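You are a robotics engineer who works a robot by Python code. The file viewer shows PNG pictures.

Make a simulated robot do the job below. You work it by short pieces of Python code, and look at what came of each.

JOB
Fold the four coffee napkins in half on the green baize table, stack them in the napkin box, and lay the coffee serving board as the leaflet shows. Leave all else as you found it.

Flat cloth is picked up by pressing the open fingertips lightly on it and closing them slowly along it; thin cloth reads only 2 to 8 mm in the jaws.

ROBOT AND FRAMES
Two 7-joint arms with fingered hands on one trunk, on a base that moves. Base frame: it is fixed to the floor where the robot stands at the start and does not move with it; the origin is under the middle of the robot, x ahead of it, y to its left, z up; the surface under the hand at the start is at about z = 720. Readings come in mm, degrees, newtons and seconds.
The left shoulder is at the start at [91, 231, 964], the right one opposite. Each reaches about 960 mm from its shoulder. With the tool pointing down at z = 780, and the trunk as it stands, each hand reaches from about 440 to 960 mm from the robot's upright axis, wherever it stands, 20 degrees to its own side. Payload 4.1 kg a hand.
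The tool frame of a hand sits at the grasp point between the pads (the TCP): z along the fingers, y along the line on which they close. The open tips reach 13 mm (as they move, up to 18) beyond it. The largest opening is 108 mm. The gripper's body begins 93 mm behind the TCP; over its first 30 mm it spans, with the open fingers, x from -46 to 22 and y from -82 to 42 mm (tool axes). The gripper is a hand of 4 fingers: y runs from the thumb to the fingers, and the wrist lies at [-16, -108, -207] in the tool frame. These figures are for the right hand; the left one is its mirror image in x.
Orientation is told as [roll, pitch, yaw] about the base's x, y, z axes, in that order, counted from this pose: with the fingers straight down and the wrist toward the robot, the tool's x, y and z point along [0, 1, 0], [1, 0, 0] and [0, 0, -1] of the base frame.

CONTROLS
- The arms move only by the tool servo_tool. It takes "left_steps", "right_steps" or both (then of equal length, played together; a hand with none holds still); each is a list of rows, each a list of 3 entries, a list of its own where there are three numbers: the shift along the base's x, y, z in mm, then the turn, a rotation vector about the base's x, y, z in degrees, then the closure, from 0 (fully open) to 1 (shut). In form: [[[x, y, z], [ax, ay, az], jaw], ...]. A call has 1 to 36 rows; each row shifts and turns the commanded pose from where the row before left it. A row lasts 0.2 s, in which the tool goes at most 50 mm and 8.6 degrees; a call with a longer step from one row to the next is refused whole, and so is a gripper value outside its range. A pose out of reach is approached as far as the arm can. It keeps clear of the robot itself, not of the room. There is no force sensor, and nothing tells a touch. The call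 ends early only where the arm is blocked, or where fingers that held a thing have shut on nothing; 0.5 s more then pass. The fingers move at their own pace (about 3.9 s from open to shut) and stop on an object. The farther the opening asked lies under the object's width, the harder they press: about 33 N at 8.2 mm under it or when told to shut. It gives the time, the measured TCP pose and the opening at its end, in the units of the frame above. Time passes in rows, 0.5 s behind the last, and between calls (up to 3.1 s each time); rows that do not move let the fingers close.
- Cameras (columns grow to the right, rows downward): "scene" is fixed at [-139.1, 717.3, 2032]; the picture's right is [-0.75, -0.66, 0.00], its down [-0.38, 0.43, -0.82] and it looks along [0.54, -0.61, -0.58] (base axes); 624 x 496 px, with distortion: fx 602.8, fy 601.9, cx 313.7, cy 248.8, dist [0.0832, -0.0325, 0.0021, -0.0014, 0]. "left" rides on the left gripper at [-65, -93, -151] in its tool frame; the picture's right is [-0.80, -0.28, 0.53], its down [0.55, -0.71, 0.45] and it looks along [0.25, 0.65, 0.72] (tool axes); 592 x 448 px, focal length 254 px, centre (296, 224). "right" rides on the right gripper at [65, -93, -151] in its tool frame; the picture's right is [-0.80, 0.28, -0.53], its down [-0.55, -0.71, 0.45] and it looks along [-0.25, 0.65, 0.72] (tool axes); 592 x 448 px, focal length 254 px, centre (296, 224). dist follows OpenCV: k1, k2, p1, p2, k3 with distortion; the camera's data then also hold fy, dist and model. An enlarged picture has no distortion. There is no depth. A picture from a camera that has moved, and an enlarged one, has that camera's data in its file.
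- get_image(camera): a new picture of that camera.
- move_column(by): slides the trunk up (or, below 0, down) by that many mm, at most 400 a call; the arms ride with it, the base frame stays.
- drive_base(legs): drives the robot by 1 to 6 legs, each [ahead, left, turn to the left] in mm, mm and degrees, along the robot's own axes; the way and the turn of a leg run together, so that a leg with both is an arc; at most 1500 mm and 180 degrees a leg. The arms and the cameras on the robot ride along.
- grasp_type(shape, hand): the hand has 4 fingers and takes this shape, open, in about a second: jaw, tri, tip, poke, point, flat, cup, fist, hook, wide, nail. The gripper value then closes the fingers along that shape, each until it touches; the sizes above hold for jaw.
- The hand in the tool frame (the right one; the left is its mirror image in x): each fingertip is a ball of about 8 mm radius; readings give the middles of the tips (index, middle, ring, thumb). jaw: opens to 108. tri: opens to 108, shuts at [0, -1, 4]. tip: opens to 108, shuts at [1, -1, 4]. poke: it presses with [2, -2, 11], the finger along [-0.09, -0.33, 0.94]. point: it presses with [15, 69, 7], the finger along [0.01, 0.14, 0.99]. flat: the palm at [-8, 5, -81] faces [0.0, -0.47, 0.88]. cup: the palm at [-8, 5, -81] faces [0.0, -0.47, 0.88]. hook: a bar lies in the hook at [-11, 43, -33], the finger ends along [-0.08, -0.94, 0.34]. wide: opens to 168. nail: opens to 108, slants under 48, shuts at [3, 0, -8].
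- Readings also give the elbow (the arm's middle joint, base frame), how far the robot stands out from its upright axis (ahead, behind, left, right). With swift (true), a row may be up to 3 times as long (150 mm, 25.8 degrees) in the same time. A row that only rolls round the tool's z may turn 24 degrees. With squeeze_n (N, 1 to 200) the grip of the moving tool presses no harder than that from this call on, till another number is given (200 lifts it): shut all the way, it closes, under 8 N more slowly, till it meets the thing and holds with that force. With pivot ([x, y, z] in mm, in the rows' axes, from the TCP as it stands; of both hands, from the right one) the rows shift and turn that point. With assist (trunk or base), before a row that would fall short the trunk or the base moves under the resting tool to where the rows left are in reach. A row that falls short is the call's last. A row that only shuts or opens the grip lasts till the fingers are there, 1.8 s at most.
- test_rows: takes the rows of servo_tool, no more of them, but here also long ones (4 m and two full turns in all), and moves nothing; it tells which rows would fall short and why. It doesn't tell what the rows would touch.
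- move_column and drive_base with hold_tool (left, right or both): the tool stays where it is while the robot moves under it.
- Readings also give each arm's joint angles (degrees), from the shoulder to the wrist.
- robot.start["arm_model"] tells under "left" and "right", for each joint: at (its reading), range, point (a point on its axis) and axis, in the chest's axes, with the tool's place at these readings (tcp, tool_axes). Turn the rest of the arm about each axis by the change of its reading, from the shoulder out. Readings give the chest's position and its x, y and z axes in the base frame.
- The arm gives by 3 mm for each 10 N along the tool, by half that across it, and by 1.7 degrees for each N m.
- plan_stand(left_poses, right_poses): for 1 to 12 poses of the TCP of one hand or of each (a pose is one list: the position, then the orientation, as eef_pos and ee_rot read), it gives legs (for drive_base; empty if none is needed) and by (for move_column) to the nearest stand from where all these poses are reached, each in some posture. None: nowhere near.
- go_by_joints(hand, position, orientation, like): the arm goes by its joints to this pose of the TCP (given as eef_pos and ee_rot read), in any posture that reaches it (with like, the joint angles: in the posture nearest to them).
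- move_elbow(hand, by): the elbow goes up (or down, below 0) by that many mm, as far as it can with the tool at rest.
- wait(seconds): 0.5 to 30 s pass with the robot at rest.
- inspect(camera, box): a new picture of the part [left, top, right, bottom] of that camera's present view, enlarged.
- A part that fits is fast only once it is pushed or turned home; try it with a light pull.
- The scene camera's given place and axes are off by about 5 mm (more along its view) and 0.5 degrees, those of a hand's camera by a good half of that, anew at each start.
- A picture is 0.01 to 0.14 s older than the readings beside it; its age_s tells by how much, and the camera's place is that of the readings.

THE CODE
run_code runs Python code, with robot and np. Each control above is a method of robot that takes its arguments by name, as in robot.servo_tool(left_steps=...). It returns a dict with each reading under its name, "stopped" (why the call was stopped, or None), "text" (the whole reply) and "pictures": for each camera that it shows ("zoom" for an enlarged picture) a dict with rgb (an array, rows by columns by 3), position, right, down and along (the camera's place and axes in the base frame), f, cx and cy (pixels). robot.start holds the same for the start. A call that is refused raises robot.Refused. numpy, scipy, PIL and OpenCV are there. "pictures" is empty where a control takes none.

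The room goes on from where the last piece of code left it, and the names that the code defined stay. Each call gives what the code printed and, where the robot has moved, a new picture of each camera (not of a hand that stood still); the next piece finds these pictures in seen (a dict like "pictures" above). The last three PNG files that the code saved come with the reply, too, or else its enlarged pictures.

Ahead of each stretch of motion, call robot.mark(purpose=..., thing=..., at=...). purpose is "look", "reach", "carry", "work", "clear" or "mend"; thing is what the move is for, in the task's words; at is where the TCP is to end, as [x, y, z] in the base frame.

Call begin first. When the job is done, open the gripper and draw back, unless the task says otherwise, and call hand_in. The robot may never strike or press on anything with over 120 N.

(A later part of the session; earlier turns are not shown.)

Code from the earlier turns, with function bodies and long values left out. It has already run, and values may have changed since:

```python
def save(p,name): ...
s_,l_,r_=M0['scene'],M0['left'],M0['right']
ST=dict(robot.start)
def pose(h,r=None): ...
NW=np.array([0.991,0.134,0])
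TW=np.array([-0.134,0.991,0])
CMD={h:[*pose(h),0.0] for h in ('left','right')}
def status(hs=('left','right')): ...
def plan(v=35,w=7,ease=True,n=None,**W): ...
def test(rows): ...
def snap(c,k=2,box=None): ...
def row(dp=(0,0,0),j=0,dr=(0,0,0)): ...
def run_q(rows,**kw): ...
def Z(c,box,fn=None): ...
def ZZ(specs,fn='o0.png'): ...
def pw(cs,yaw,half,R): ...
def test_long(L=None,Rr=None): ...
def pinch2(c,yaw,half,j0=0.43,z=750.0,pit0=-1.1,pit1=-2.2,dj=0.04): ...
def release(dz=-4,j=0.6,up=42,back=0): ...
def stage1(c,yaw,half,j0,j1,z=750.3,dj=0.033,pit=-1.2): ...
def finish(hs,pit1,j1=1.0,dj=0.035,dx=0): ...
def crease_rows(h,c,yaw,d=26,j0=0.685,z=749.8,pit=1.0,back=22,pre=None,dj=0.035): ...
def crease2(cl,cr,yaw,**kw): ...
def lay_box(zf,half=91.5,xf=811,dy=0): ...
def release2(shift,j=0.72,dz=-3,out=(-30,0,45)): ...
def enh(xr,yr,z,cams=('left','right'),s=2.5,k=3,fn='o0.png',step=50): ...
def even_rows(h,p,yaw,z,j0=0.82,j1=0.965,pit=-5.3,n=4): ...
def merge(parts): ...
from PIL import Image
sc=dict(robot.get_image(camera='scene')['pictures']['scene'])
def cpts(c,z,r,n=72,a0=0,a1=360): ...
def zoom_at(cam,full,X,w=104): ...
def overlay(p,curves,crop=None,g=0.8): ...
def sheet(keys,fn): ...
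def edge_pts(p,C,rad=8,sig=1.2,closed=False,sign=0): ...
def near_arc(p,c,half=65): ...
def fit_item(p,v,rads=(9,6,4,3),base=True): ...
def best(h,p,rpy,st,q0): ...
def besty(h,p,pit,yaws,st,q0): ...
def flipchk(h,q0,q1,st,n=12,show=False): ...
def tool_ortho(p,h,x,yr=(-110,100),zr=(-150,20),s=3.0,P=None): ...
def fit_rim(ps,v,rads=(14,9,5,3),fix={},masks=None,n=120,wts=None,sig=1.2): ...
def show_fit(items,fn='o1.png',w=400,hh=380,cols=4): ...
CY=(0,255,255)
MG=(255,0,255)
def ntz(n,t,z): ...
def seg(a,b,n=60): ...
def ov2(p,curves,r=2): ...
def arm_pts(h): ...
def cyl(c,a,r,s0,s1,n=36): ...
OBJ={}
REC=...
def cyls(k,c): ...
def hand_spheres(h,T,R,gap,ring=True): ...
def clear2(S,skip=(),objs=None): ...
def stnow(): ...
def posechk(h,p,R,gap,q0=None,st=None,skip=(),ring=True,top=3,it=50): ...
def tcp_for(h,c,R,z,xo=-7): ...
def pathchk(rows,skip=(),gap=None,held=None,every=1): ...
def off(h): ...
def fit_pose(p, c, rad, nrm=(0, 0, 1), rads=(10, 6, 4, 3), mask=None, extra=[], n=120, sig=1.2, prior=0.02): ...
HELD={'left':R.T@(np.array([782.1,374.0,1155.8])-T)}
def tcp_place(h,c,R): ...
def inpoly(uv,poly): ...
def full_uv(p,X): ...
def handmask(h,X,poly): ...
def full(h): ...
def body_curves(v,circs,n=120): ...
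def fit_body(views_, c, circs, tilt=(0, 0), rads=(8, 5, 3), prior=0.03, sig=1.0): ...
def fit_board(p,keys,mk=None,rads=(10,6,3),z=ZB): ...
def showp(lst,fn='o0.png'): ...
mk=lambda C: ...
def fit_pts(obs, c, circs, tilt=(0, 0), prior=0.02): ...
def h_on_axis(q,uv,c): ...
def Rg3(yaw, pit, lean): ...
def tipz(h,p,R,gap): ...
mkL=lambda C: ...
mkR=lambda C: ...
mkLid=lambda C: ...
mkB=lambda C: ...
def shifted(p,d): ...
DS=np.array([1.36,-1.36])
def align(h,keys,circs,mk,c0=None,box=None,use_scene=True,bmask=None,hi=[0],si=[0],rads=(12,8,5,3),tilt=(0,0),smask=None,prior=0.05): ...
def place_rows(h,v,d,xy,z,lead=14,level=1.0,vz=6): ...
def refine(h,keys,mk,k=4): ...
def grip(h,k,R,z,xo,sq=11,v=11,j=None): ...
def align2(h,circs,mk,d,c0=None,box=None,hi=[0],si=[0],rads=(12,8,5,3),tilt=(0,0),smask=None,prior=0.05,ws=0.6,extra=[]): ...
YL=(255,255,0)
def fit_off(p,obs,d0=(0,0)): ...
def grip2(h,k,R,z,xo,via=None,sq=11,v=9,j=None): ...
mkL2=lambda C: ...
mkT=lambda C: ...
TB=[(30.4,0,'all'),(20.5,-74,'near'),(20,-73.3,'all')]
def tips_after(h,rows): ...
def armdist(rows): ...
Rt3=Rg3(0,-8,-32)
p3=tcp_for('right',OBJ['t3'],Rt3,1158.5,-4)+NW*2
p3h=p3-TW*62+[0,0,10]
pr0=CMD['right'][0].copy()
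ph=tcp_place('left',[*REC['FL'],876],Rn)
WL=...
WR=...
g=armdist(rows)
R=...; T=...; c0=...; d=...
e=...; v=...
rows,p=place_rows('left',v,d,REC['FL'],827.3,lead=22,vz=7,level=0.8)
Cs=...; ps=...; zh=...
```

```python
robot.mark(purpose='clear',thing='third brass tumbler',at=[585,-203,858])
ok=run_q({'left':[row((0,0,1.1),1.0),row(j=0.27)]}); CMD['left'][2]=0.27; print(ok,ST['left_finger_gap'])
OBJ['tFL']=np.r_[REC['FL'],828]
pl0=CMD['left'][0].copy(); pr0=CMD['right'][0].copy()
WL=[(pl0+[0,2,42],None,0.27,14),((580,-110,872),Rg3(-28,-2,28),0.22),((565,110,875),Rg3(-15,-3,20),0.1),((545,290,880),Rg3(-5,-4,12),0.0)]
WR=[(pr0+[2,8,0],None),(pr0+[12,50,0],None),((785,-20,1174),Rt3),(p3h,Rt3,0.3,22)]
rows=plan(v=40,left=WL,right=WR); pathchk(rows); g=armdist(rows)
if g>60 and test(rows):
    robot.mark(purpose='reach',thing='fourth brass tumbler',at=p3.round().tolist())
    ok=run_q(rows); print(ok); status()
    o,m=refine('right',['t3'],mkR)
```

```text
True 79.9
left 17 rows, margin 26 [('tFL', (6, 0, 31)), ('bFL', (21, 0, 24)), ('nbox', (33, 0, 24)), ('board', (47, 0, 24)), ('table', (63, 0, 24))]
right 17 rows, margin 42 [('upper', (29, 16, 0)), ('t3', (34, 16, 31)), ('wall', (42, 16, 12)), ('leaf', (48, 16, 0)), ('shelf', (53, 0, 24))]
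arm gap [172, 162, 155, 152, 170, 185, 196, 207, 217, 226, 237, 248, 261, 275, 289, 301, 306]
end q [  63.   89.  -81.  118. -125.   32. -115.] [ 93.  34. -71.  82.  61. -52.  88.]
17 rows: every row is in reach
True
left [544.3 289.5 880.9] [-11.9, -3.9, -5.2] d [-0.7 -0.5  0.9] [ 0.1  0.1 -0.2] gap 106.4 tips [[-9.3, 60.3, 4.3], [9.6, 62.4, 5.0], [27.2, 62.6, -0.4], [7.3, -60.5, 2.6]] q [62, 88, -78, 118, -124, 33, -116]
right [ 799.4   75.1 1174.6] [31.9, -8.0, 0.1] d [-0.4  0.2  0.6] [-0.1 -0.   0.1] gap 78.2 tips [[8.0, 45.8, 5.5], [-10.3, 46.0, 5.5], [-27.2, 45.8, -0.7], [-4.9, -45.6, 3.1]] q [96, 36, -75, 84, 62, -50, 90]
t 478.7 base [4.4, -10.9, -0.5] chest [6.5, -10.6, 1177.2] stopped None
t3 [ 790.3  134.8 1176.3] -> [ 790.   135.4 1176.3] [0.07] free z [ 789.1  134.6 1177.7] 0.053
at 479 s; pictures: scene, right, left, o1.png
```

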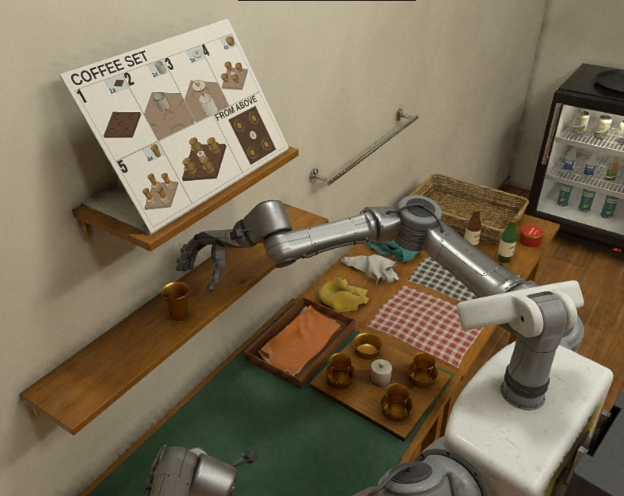

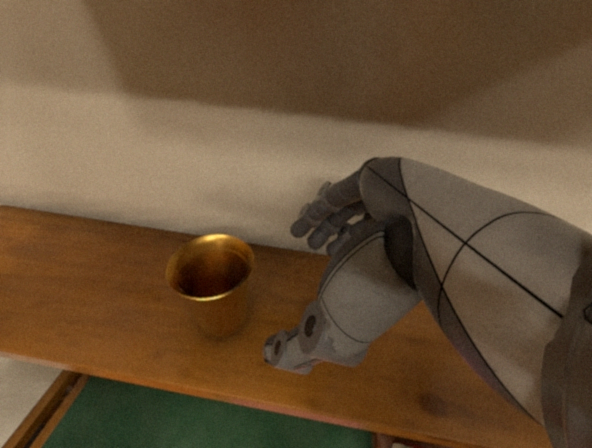

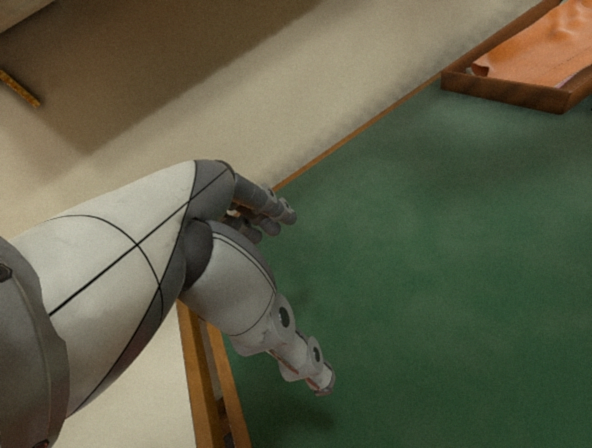

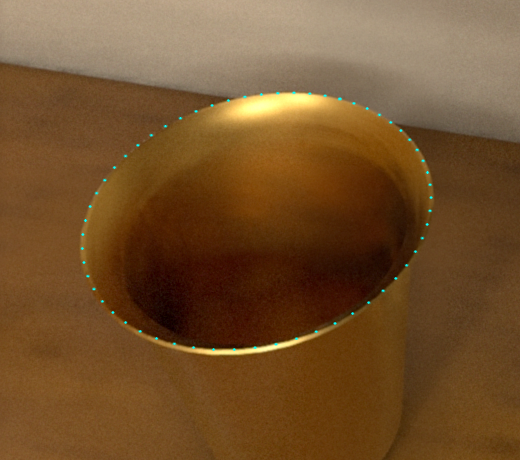

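```python
OBJ['t3'][:2]=[790.0,135.1]; Rg_=Rg3(0,-7,-32)
pR=tcp_for('right',OBJ['t3'],Rg_,1158.5,-4)+[2,0,0]-off('right'); print(tipz('right',pR,Rg_,50))
rows=plan(v=16,right=[(pR+[0,-34,6],Rg_),(pR,Rg_)]); pathchk(rows); rows['right']+=[row(j=1.0)]
ok=run_q(rows,squeeze_n=11); print(ok); status(['right'])
T,Rr=pose('right'); HELD['right']=Rr.T@(OBJ['t3']-T); OBJ.pop('t3'); pr0=CMD['right'][0].copy()
Rn=Rg3(-5,-5,-32); ph=tcp_place('right',[*REC['FR'],876],Rn)
rows=plan(v=40,right=[(pr0+[-2,-1,10],None,None,8),(pr0-NW*55-TW*12+[0,0,14],None,None,22),(pr0-NW*125-TW*50+[0,0,12],None,None,30),((635,-110,1070),Rg3(-2,-6,-32)),(ph+[6,45,55],Rn),(ph,Rn,None,18)])
pathchk(rows,gap=46)
if ok and 38<ST['right_finger_gap']<50 and test(rows):
    robot.mark(purpose='carry',thing='fourth brass tumbler',at=(ph-[0,0,48]).round().tolist())
    ok=run_q(rows); print(ok); status(['right'])
    d=np.array([0.,0.]); T,R=pose('right'); c0=T+R@HELD['right']; full('right')
    zh=shifted(Z('right',[207,220,357,334]),d); ps=shifted(zoom_at('scene',sc,c0-[0,0,35],w=80),DS)
    Cs=body_curves(np.r_[c0,0,0],TB); showp([(zh,[(Cs[0][::4],CY),(cpts(REC['FR'],787.4,41.8,60),YL)]),(ps,[(Cs[0][::4],CY),(Cs[1][::4],MG)])])
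```

```text
[np.float64(1168.7), np.float64(1158.7), np.float64(1152.6), np.float64(1155.8)]
right 6 rows, margin 50 [('t3', (9, 3, 10)), ('upper', (30, 0, 0)), ('wall', (41, 5, 12)), ('shelf', (44, 5, 31)), ('leaf', (49, 0, 0))]
True
right [ 791.1  136.5 1163.7] [32.1, -6.9, 0.1] d [-0.7  0.3  0.4] [0.1 0.1 0.1] gap 43.9 tips [[8.5, 28.9, 3.7], [-9.4, 27.8, 4.8], [-28.4, 21.7, 0.2], [-2.3, -32.8, 2.6]] q [98, 29, -76, 79, 61, -51, 94]
t 482.3 base [4.4, -10.9, -0.5] chest [6.6, -10.2, 1177.2] stopped None
right 24 rows, margin 13 [('upper', (27, 1, 0)), ('leaf', (46, 1, 0)), ('shelf', (48, 0, 24)), ('wall', (52, 0, 14)), ('bFR', (56, 23, 24))]
24 rows: every row is in reach
True
right [ 592.7 -339.1  863.9] [32.1, -5.1, -5.0] d [-0.9  0.2  0.5] [ 0.1 -0.1  0. ] gap 41.8 tips [[8.0, 28.6, 5.0], [-10.4, 26.4, 5.2], [-28.4, 21.7, 0.2], [-2.3, -32.8, 2.6]] q [34, 84, -68, 116, 15, -16, 108]
t 488.4 base [4.4, -10.9, -0.5] chest [5.2, -12.5, 1178.8] stopped None
at 488 s; pictures: scene, right, o0.png
```

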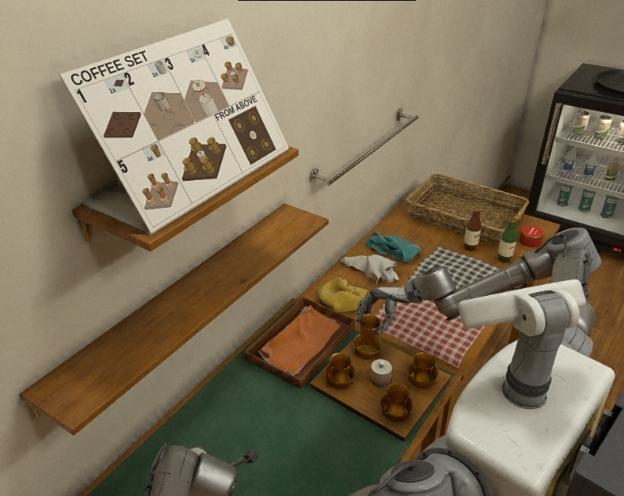

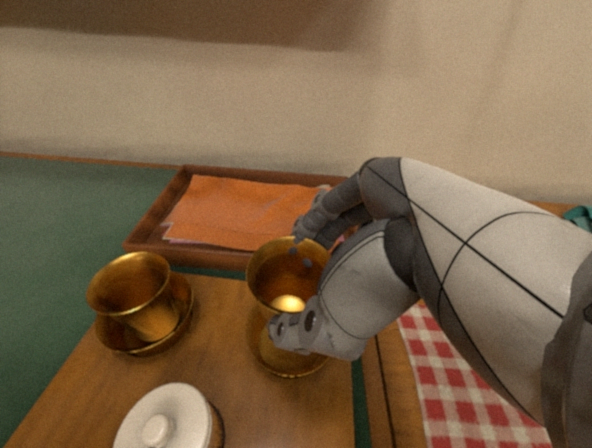

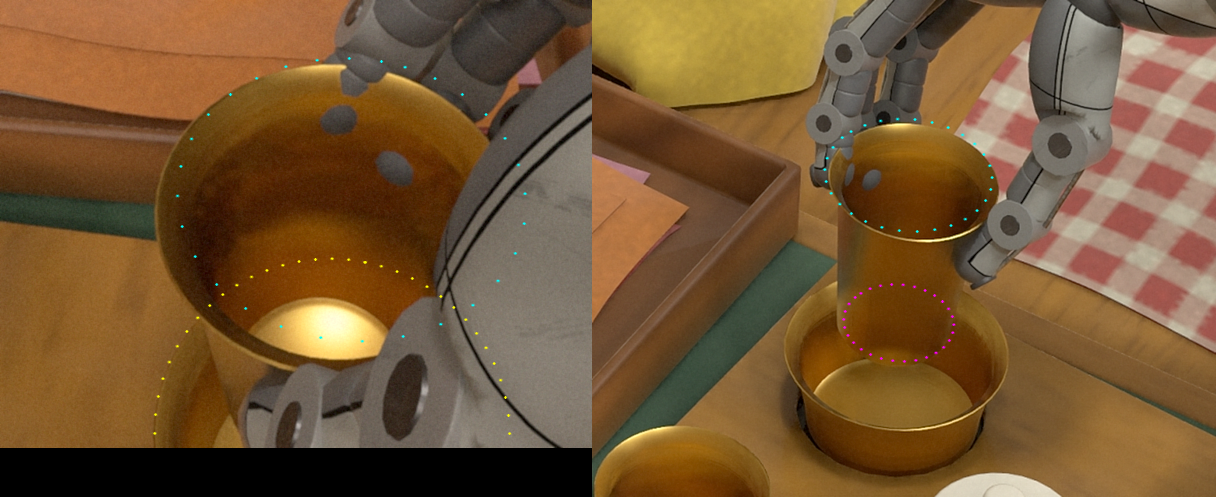

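```python
v,e=fit_pts([(zh,0,[(155,215),(163,165),(190,120),(235,86),(285,68),(330,64),(400,76),(450,100),(485,132),(160,260),(180,303),(213,341),(255,365),(285,374)]),(zh,2,[(250,332),(280,307),(322,297),(360,306),(388,329)]),(ps,0,[(238,175),(250,147),(285,126),(320,124),(360,135),(392,160),(406,192),(395,220),(365,237),(330,241),(290,234),(255,212)])],c0,TB); print(v.round(1),e)
Cs=body_curves(v,TB); print('foot',Cs[1][:-1].mean(0).round(1),'in tool',(R.T@(v[:3]+np.r_[d,0]-T)).round(1))
lv=0.75; tgt=REC['FR']+np.radians(v[3:])*(1-lv)*74
rows,p=place_rows('right',v,d,tgt,828.2,lead=22,vz=7,level=lv); print(tips_after('right',rows),len(rows['right']))
if e<1.5 and np.linalg.norm(v[:2]-REC['FR'])<9 and abs(v[2]-876)<4 and tips_after('right',rows).min()>797 and test(rows):
    ok=run_q(rows); status(['right'])
    zh=shifted(Z('right',[207,220,357,334]),d); ps=shifted(zoom_at('scene',sc,[*REC['FR'],800],w=80),DS)
    Cs=body_curves(np.r_[REC['FR'],828.5,0,0],TB)
showp([(zh,[(Cs[0][::2],CY),(Cs[2][::3],MG)]),(ps,[(Cs[0][::2],CY),(Cs[1][::3],MG)])])
```

```text
[ 586.5 -337.8  877.3   -4.1   -0.3] 1.24
foot [ 591.8 -337.4  803.5] in tool [  8.   -5.1 -11.3]
[814.9 805.  799.7 809.5] 9
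9 rows: every row is in reach
right [ 596.7 -342.2  815.9] [31.3, -2.1, -4.9] d [-1.1  0.1  1.9] [-0.2 -0.1  0.1] gap 42.2 tips [[8.0, 28.6, 5.0], [-9.9, 27.1, 3.1], [-28.4, 21.7, 0.2], [-2.3, -32.8, 2.6]] q [35, 80, -71, 111, 17, -15, 105]
t 490.7 base [4.4, -10.9, -0.5] chest [4.9, -12.3, 1178.9] stopped None
at 491 s; pictures: scene, right, o0.png
```

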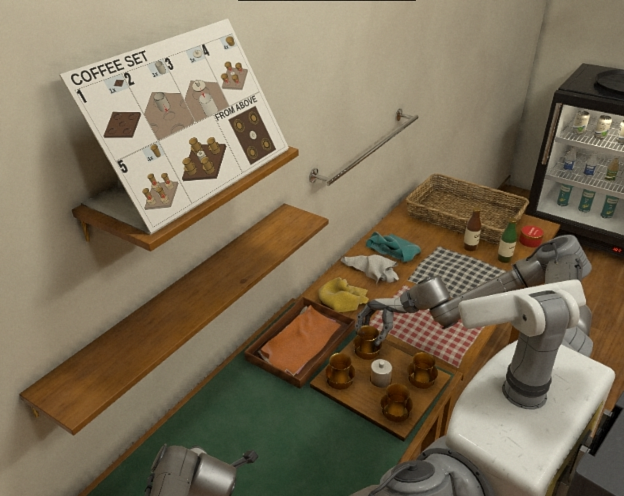

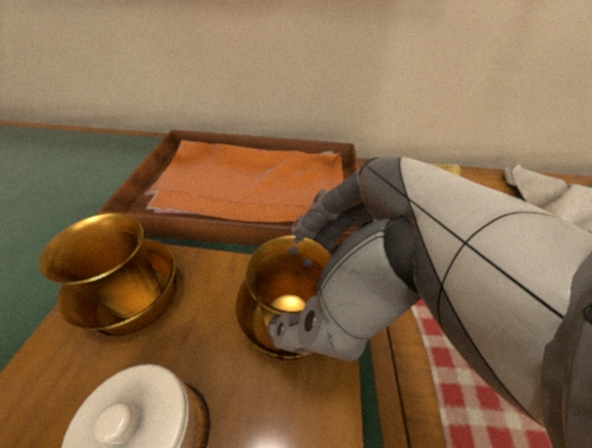

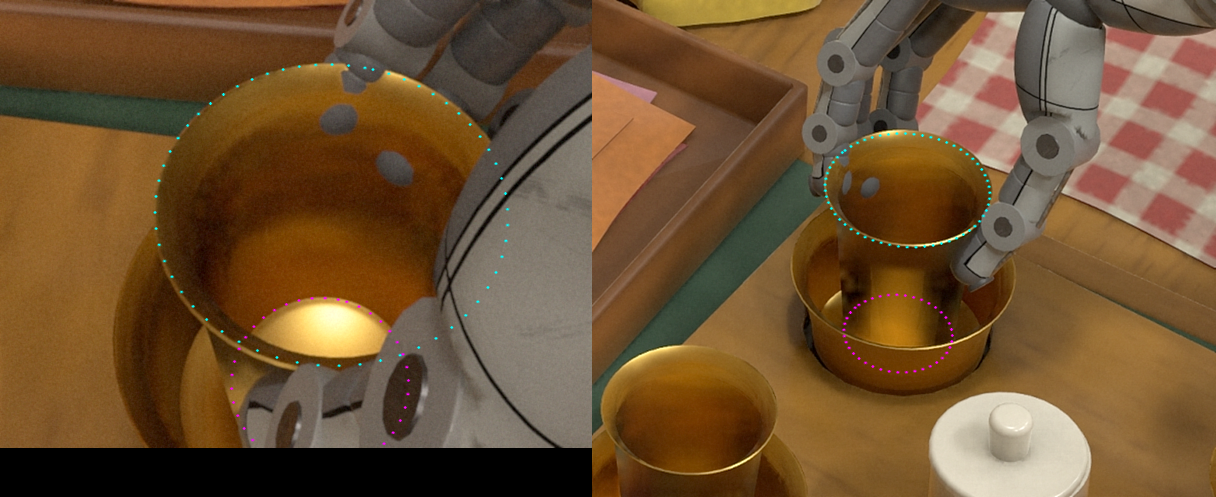

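```python
robot.mark(purpose='clear',thing='fourth brass tumbler',at=[560,-440,985])
ok=run_q({'right':[row((0,0,1.3),1.0),row(j=0.27)]}); CMD['right'][2]=0.27; print(ok,ST['right_finger_gap'])
OBJ['tFR']=np.r_[REC['FR'],828.5]; pr0=CMD['right'][0].copy()
rows=plan(v=32,right=[(pr0+[0,-3,42],None,0.27,14),((588,-385,915),Rg3(-3,-4,-28),0.15),((565,-440,985),Rg3(0,-5,-22),0.0)])
pathchk(rows)
if test(rows): ok=run_q(rows); print(ok); status()
ZZ([('scene',[300,320,460,447]),('scene',[240,290,370,393])],'o0.png')
save(snap('right',3),'o1.png')
```

```text
True 80.6
right 10 rows, margin 20 [('tFR', (4, 1, 31)), ('bFR', (18, 0, 24)), ('board', (42, 0, 24)), ('nbox', (42, 0, 24)), ('lid', (46, 0, 31))]
10 rows: every row is in reach
True
left [544.5 288.7 881. ] [-11.8, -3.9, -5.2] d [-0.5 -1.3  1. ] [ 0.2  0.1 -0.2] gap 106.4 tips [[-9.3, 60.3, 4.3], [9.6, 62.4, 5.0], [27.2, 62.6, -0.4], [7.3, -60.5, 2.6]] q [63, 88, -80, 118, -124, 32, -116]
right [ 563.6 -441.1  985.8] [21.9, -5.1, -0.2] d [-1.4 -1.1  0.8] [-0.1 -0.1 -0.2] gap 103.0 tips [[9.1, 61.1, 3.6], [-8.2, 61.4, 3.8], [-27.5, 62.0, 1.1], [-7.3, -60.6, 2.2]] q [80, 106, -102, 125, 71, -17, 57]
t 494.9 base [4.4, -10.9, -0.5] chest [4.7, -12.7, 1177.1] stopped None
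at 495 s; pictures: scene, right, o0.png, o1.png
```

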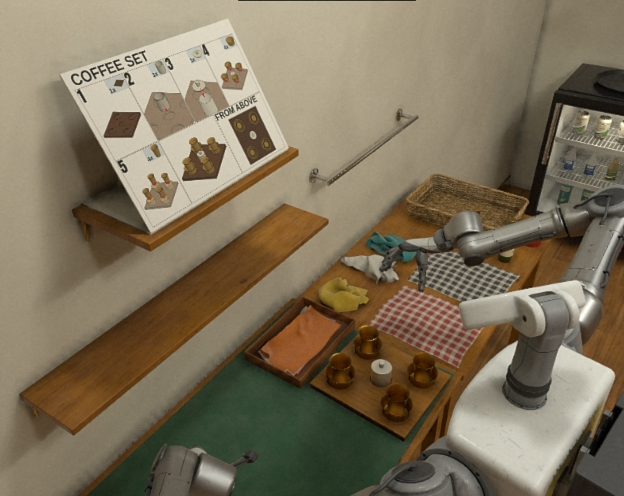

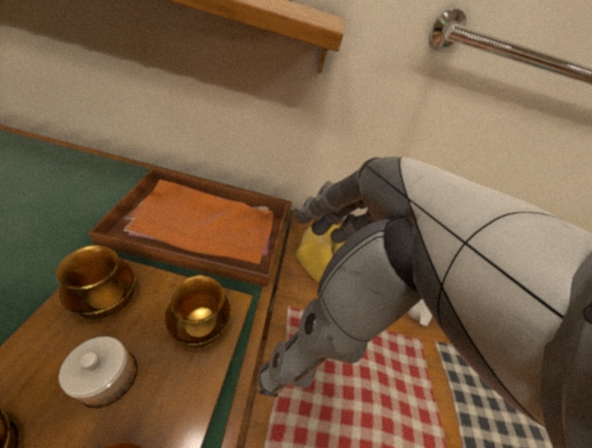

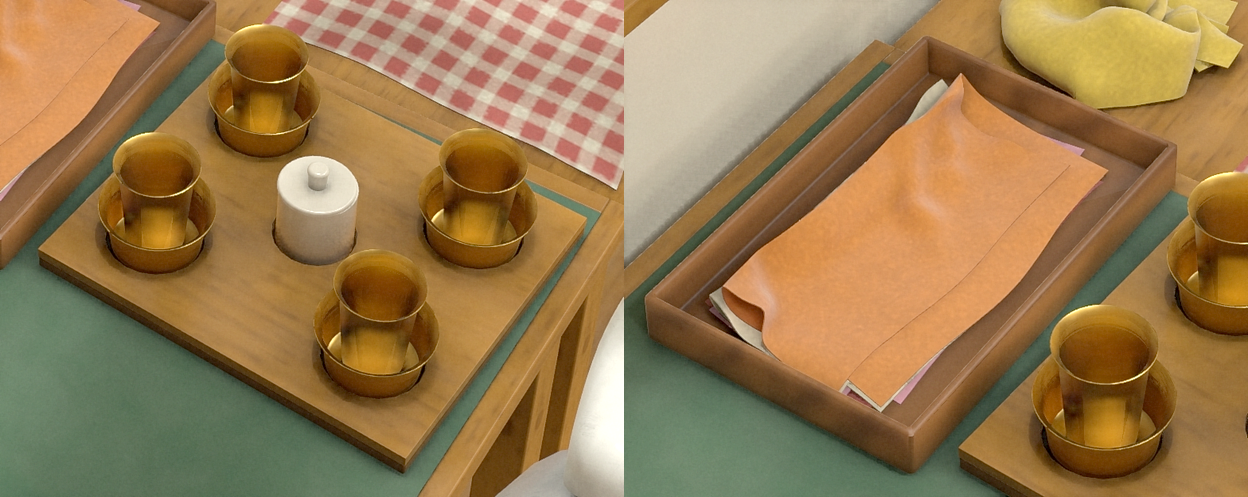

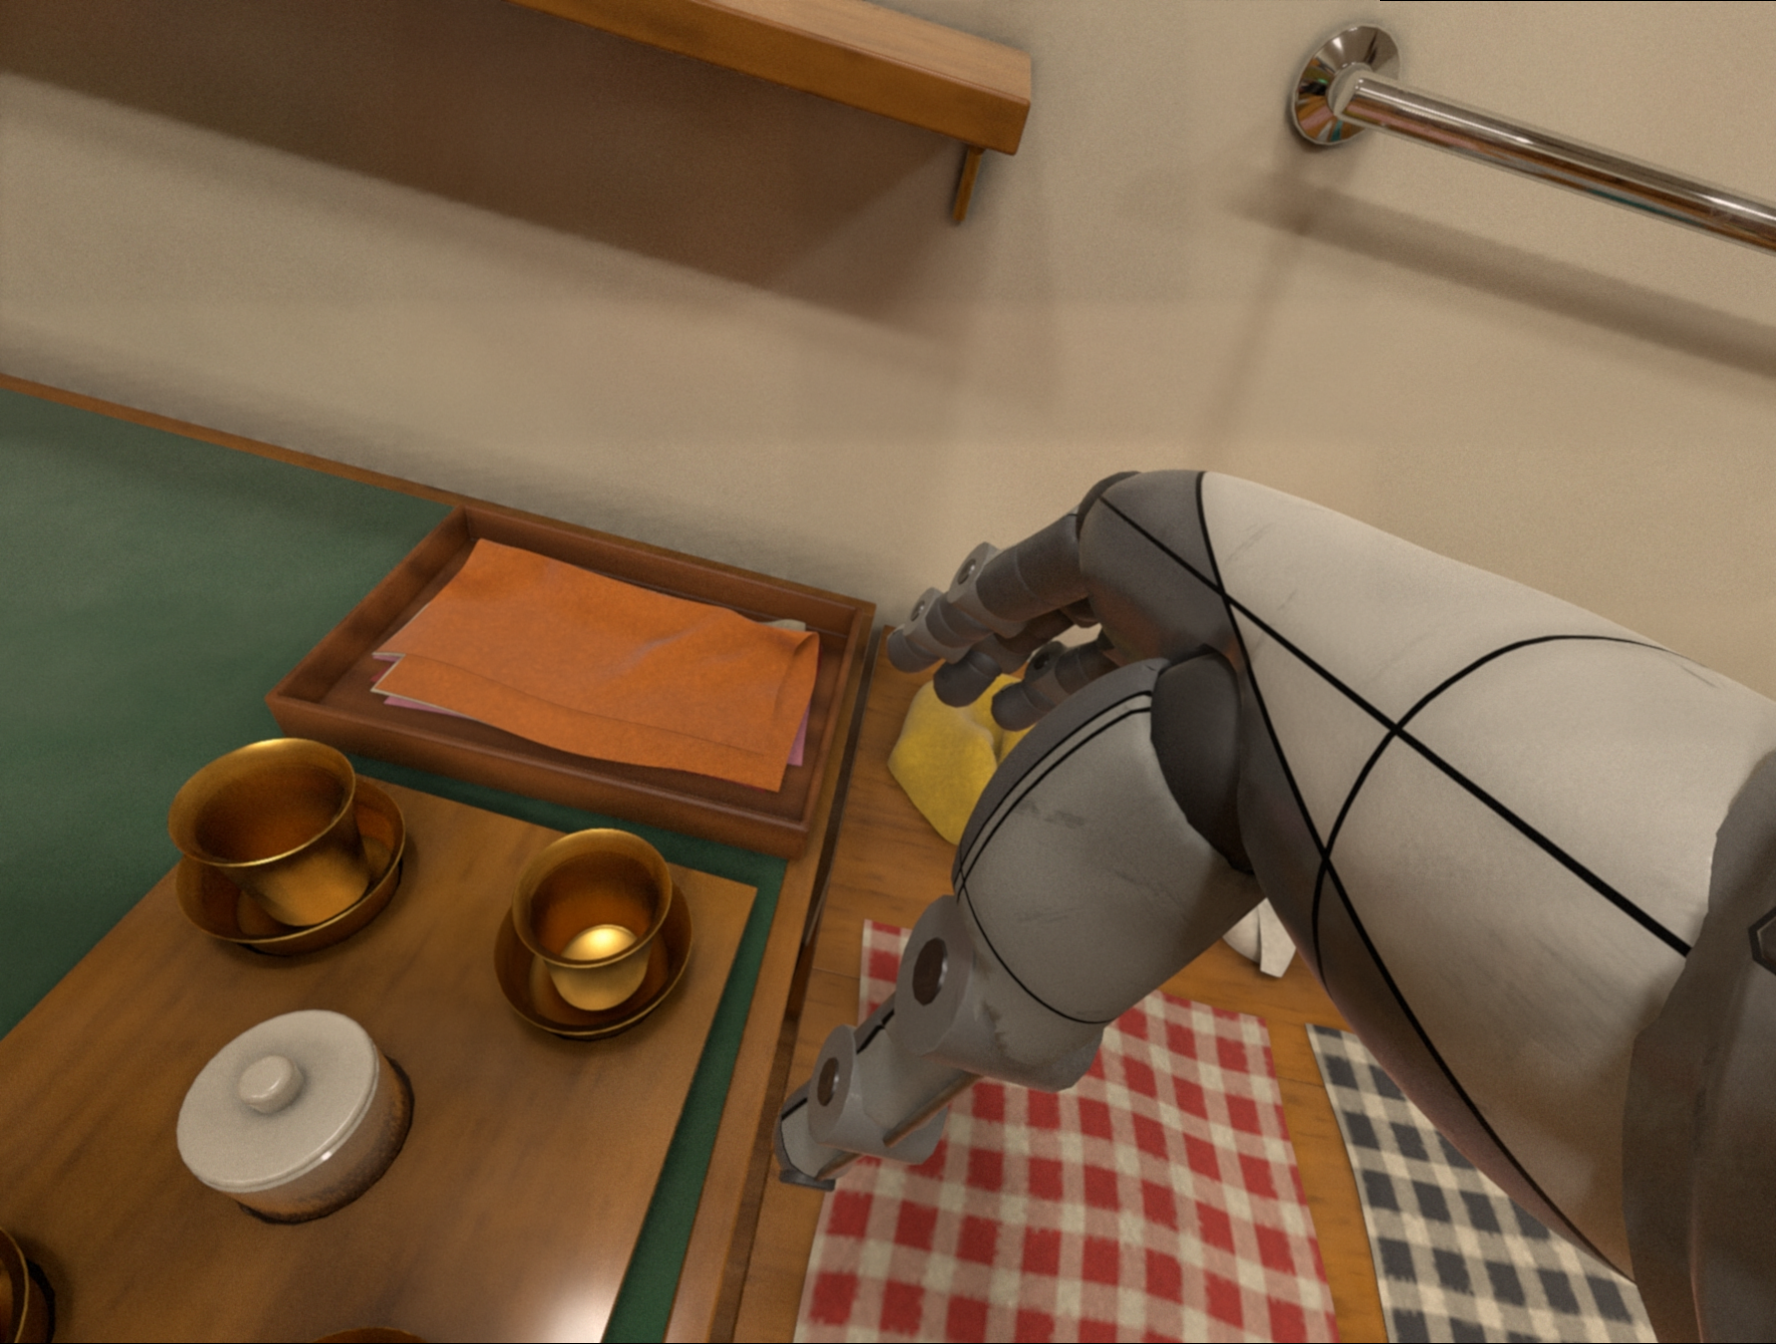

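```python
sN=snap('scene',3)
for k in ('FL','FR','NR','NL'):
    p=shifted(zoom_at('scene',sc,[*REC[k],805],w=80),DS)
    w,e=fit_rim([p],[*REC[k],828.3,30.4],fix={2:828.3,3:30.4},rads=(8,5,3)); w2,e2=fit_rim([p],[*REC[k],787.4,41.8],fix={2:787.4,3:41.8},rads=(5,3))
    print(k,'tumbler',(w[:2]-REC[k]).round(1),e,'bowl',(w2[:2]-REC[k]).round(1),e2)
a=s_['rgb'].astype('float32'); b=sN['rgb'].astype('float32'); print(a.shape,b.shape)
mix=np.stack([a.mean(2),b.mean(2),b.mean(2)],-1); Image.fromarray(np.clip(mix*1.3,0,255).astype('uint8')).resize((1404,1116)).save('o0.png')
```

```text
FL tumbler [ 1.5 -0.7] [0.21] bowl [ 0.3 -0.7] [0.27]
FR tumbler [ 1.  -1.7] [0.14] bowl [-0.1 -0. ] [0.25]
NR tumbler [ 0.1 -0.3] [0.12] bowl [-0.3 -0. ] [0.16]
NL tumbler [-0.3  0.3] [0.16] bowl [-0.  -0.1] [0.16]
(1488, 1872, 3) (1488, 1872, 3)
at 495 s; pictures: o0.png
```

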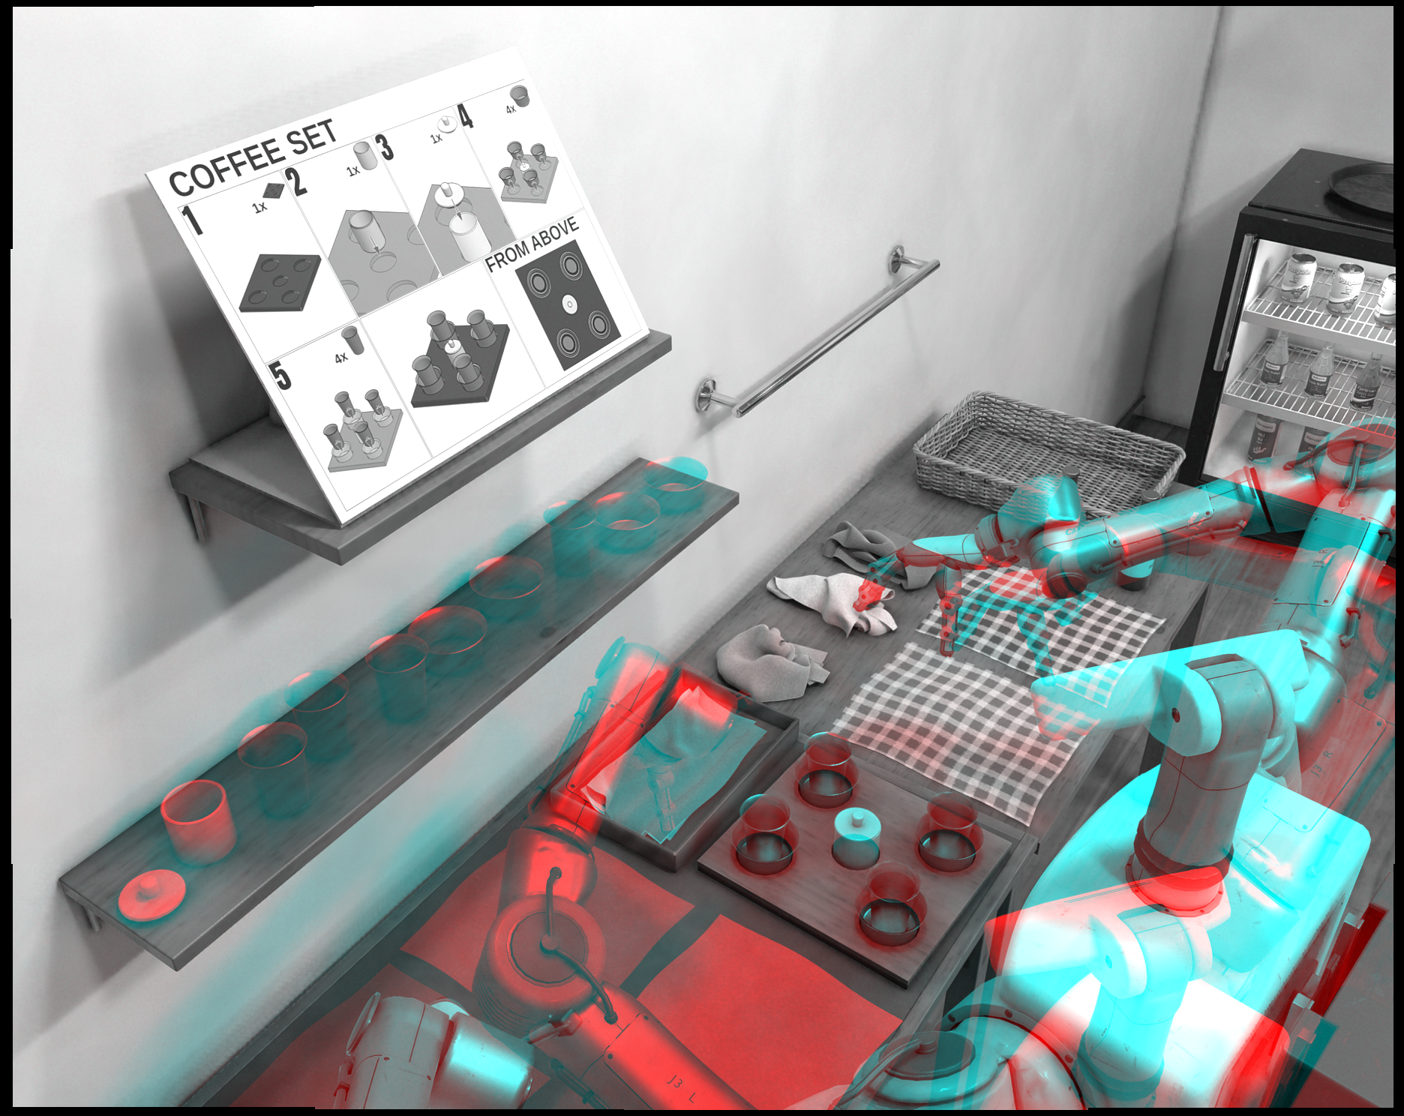

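Request:
hand_in()

```text
Handed in.
```

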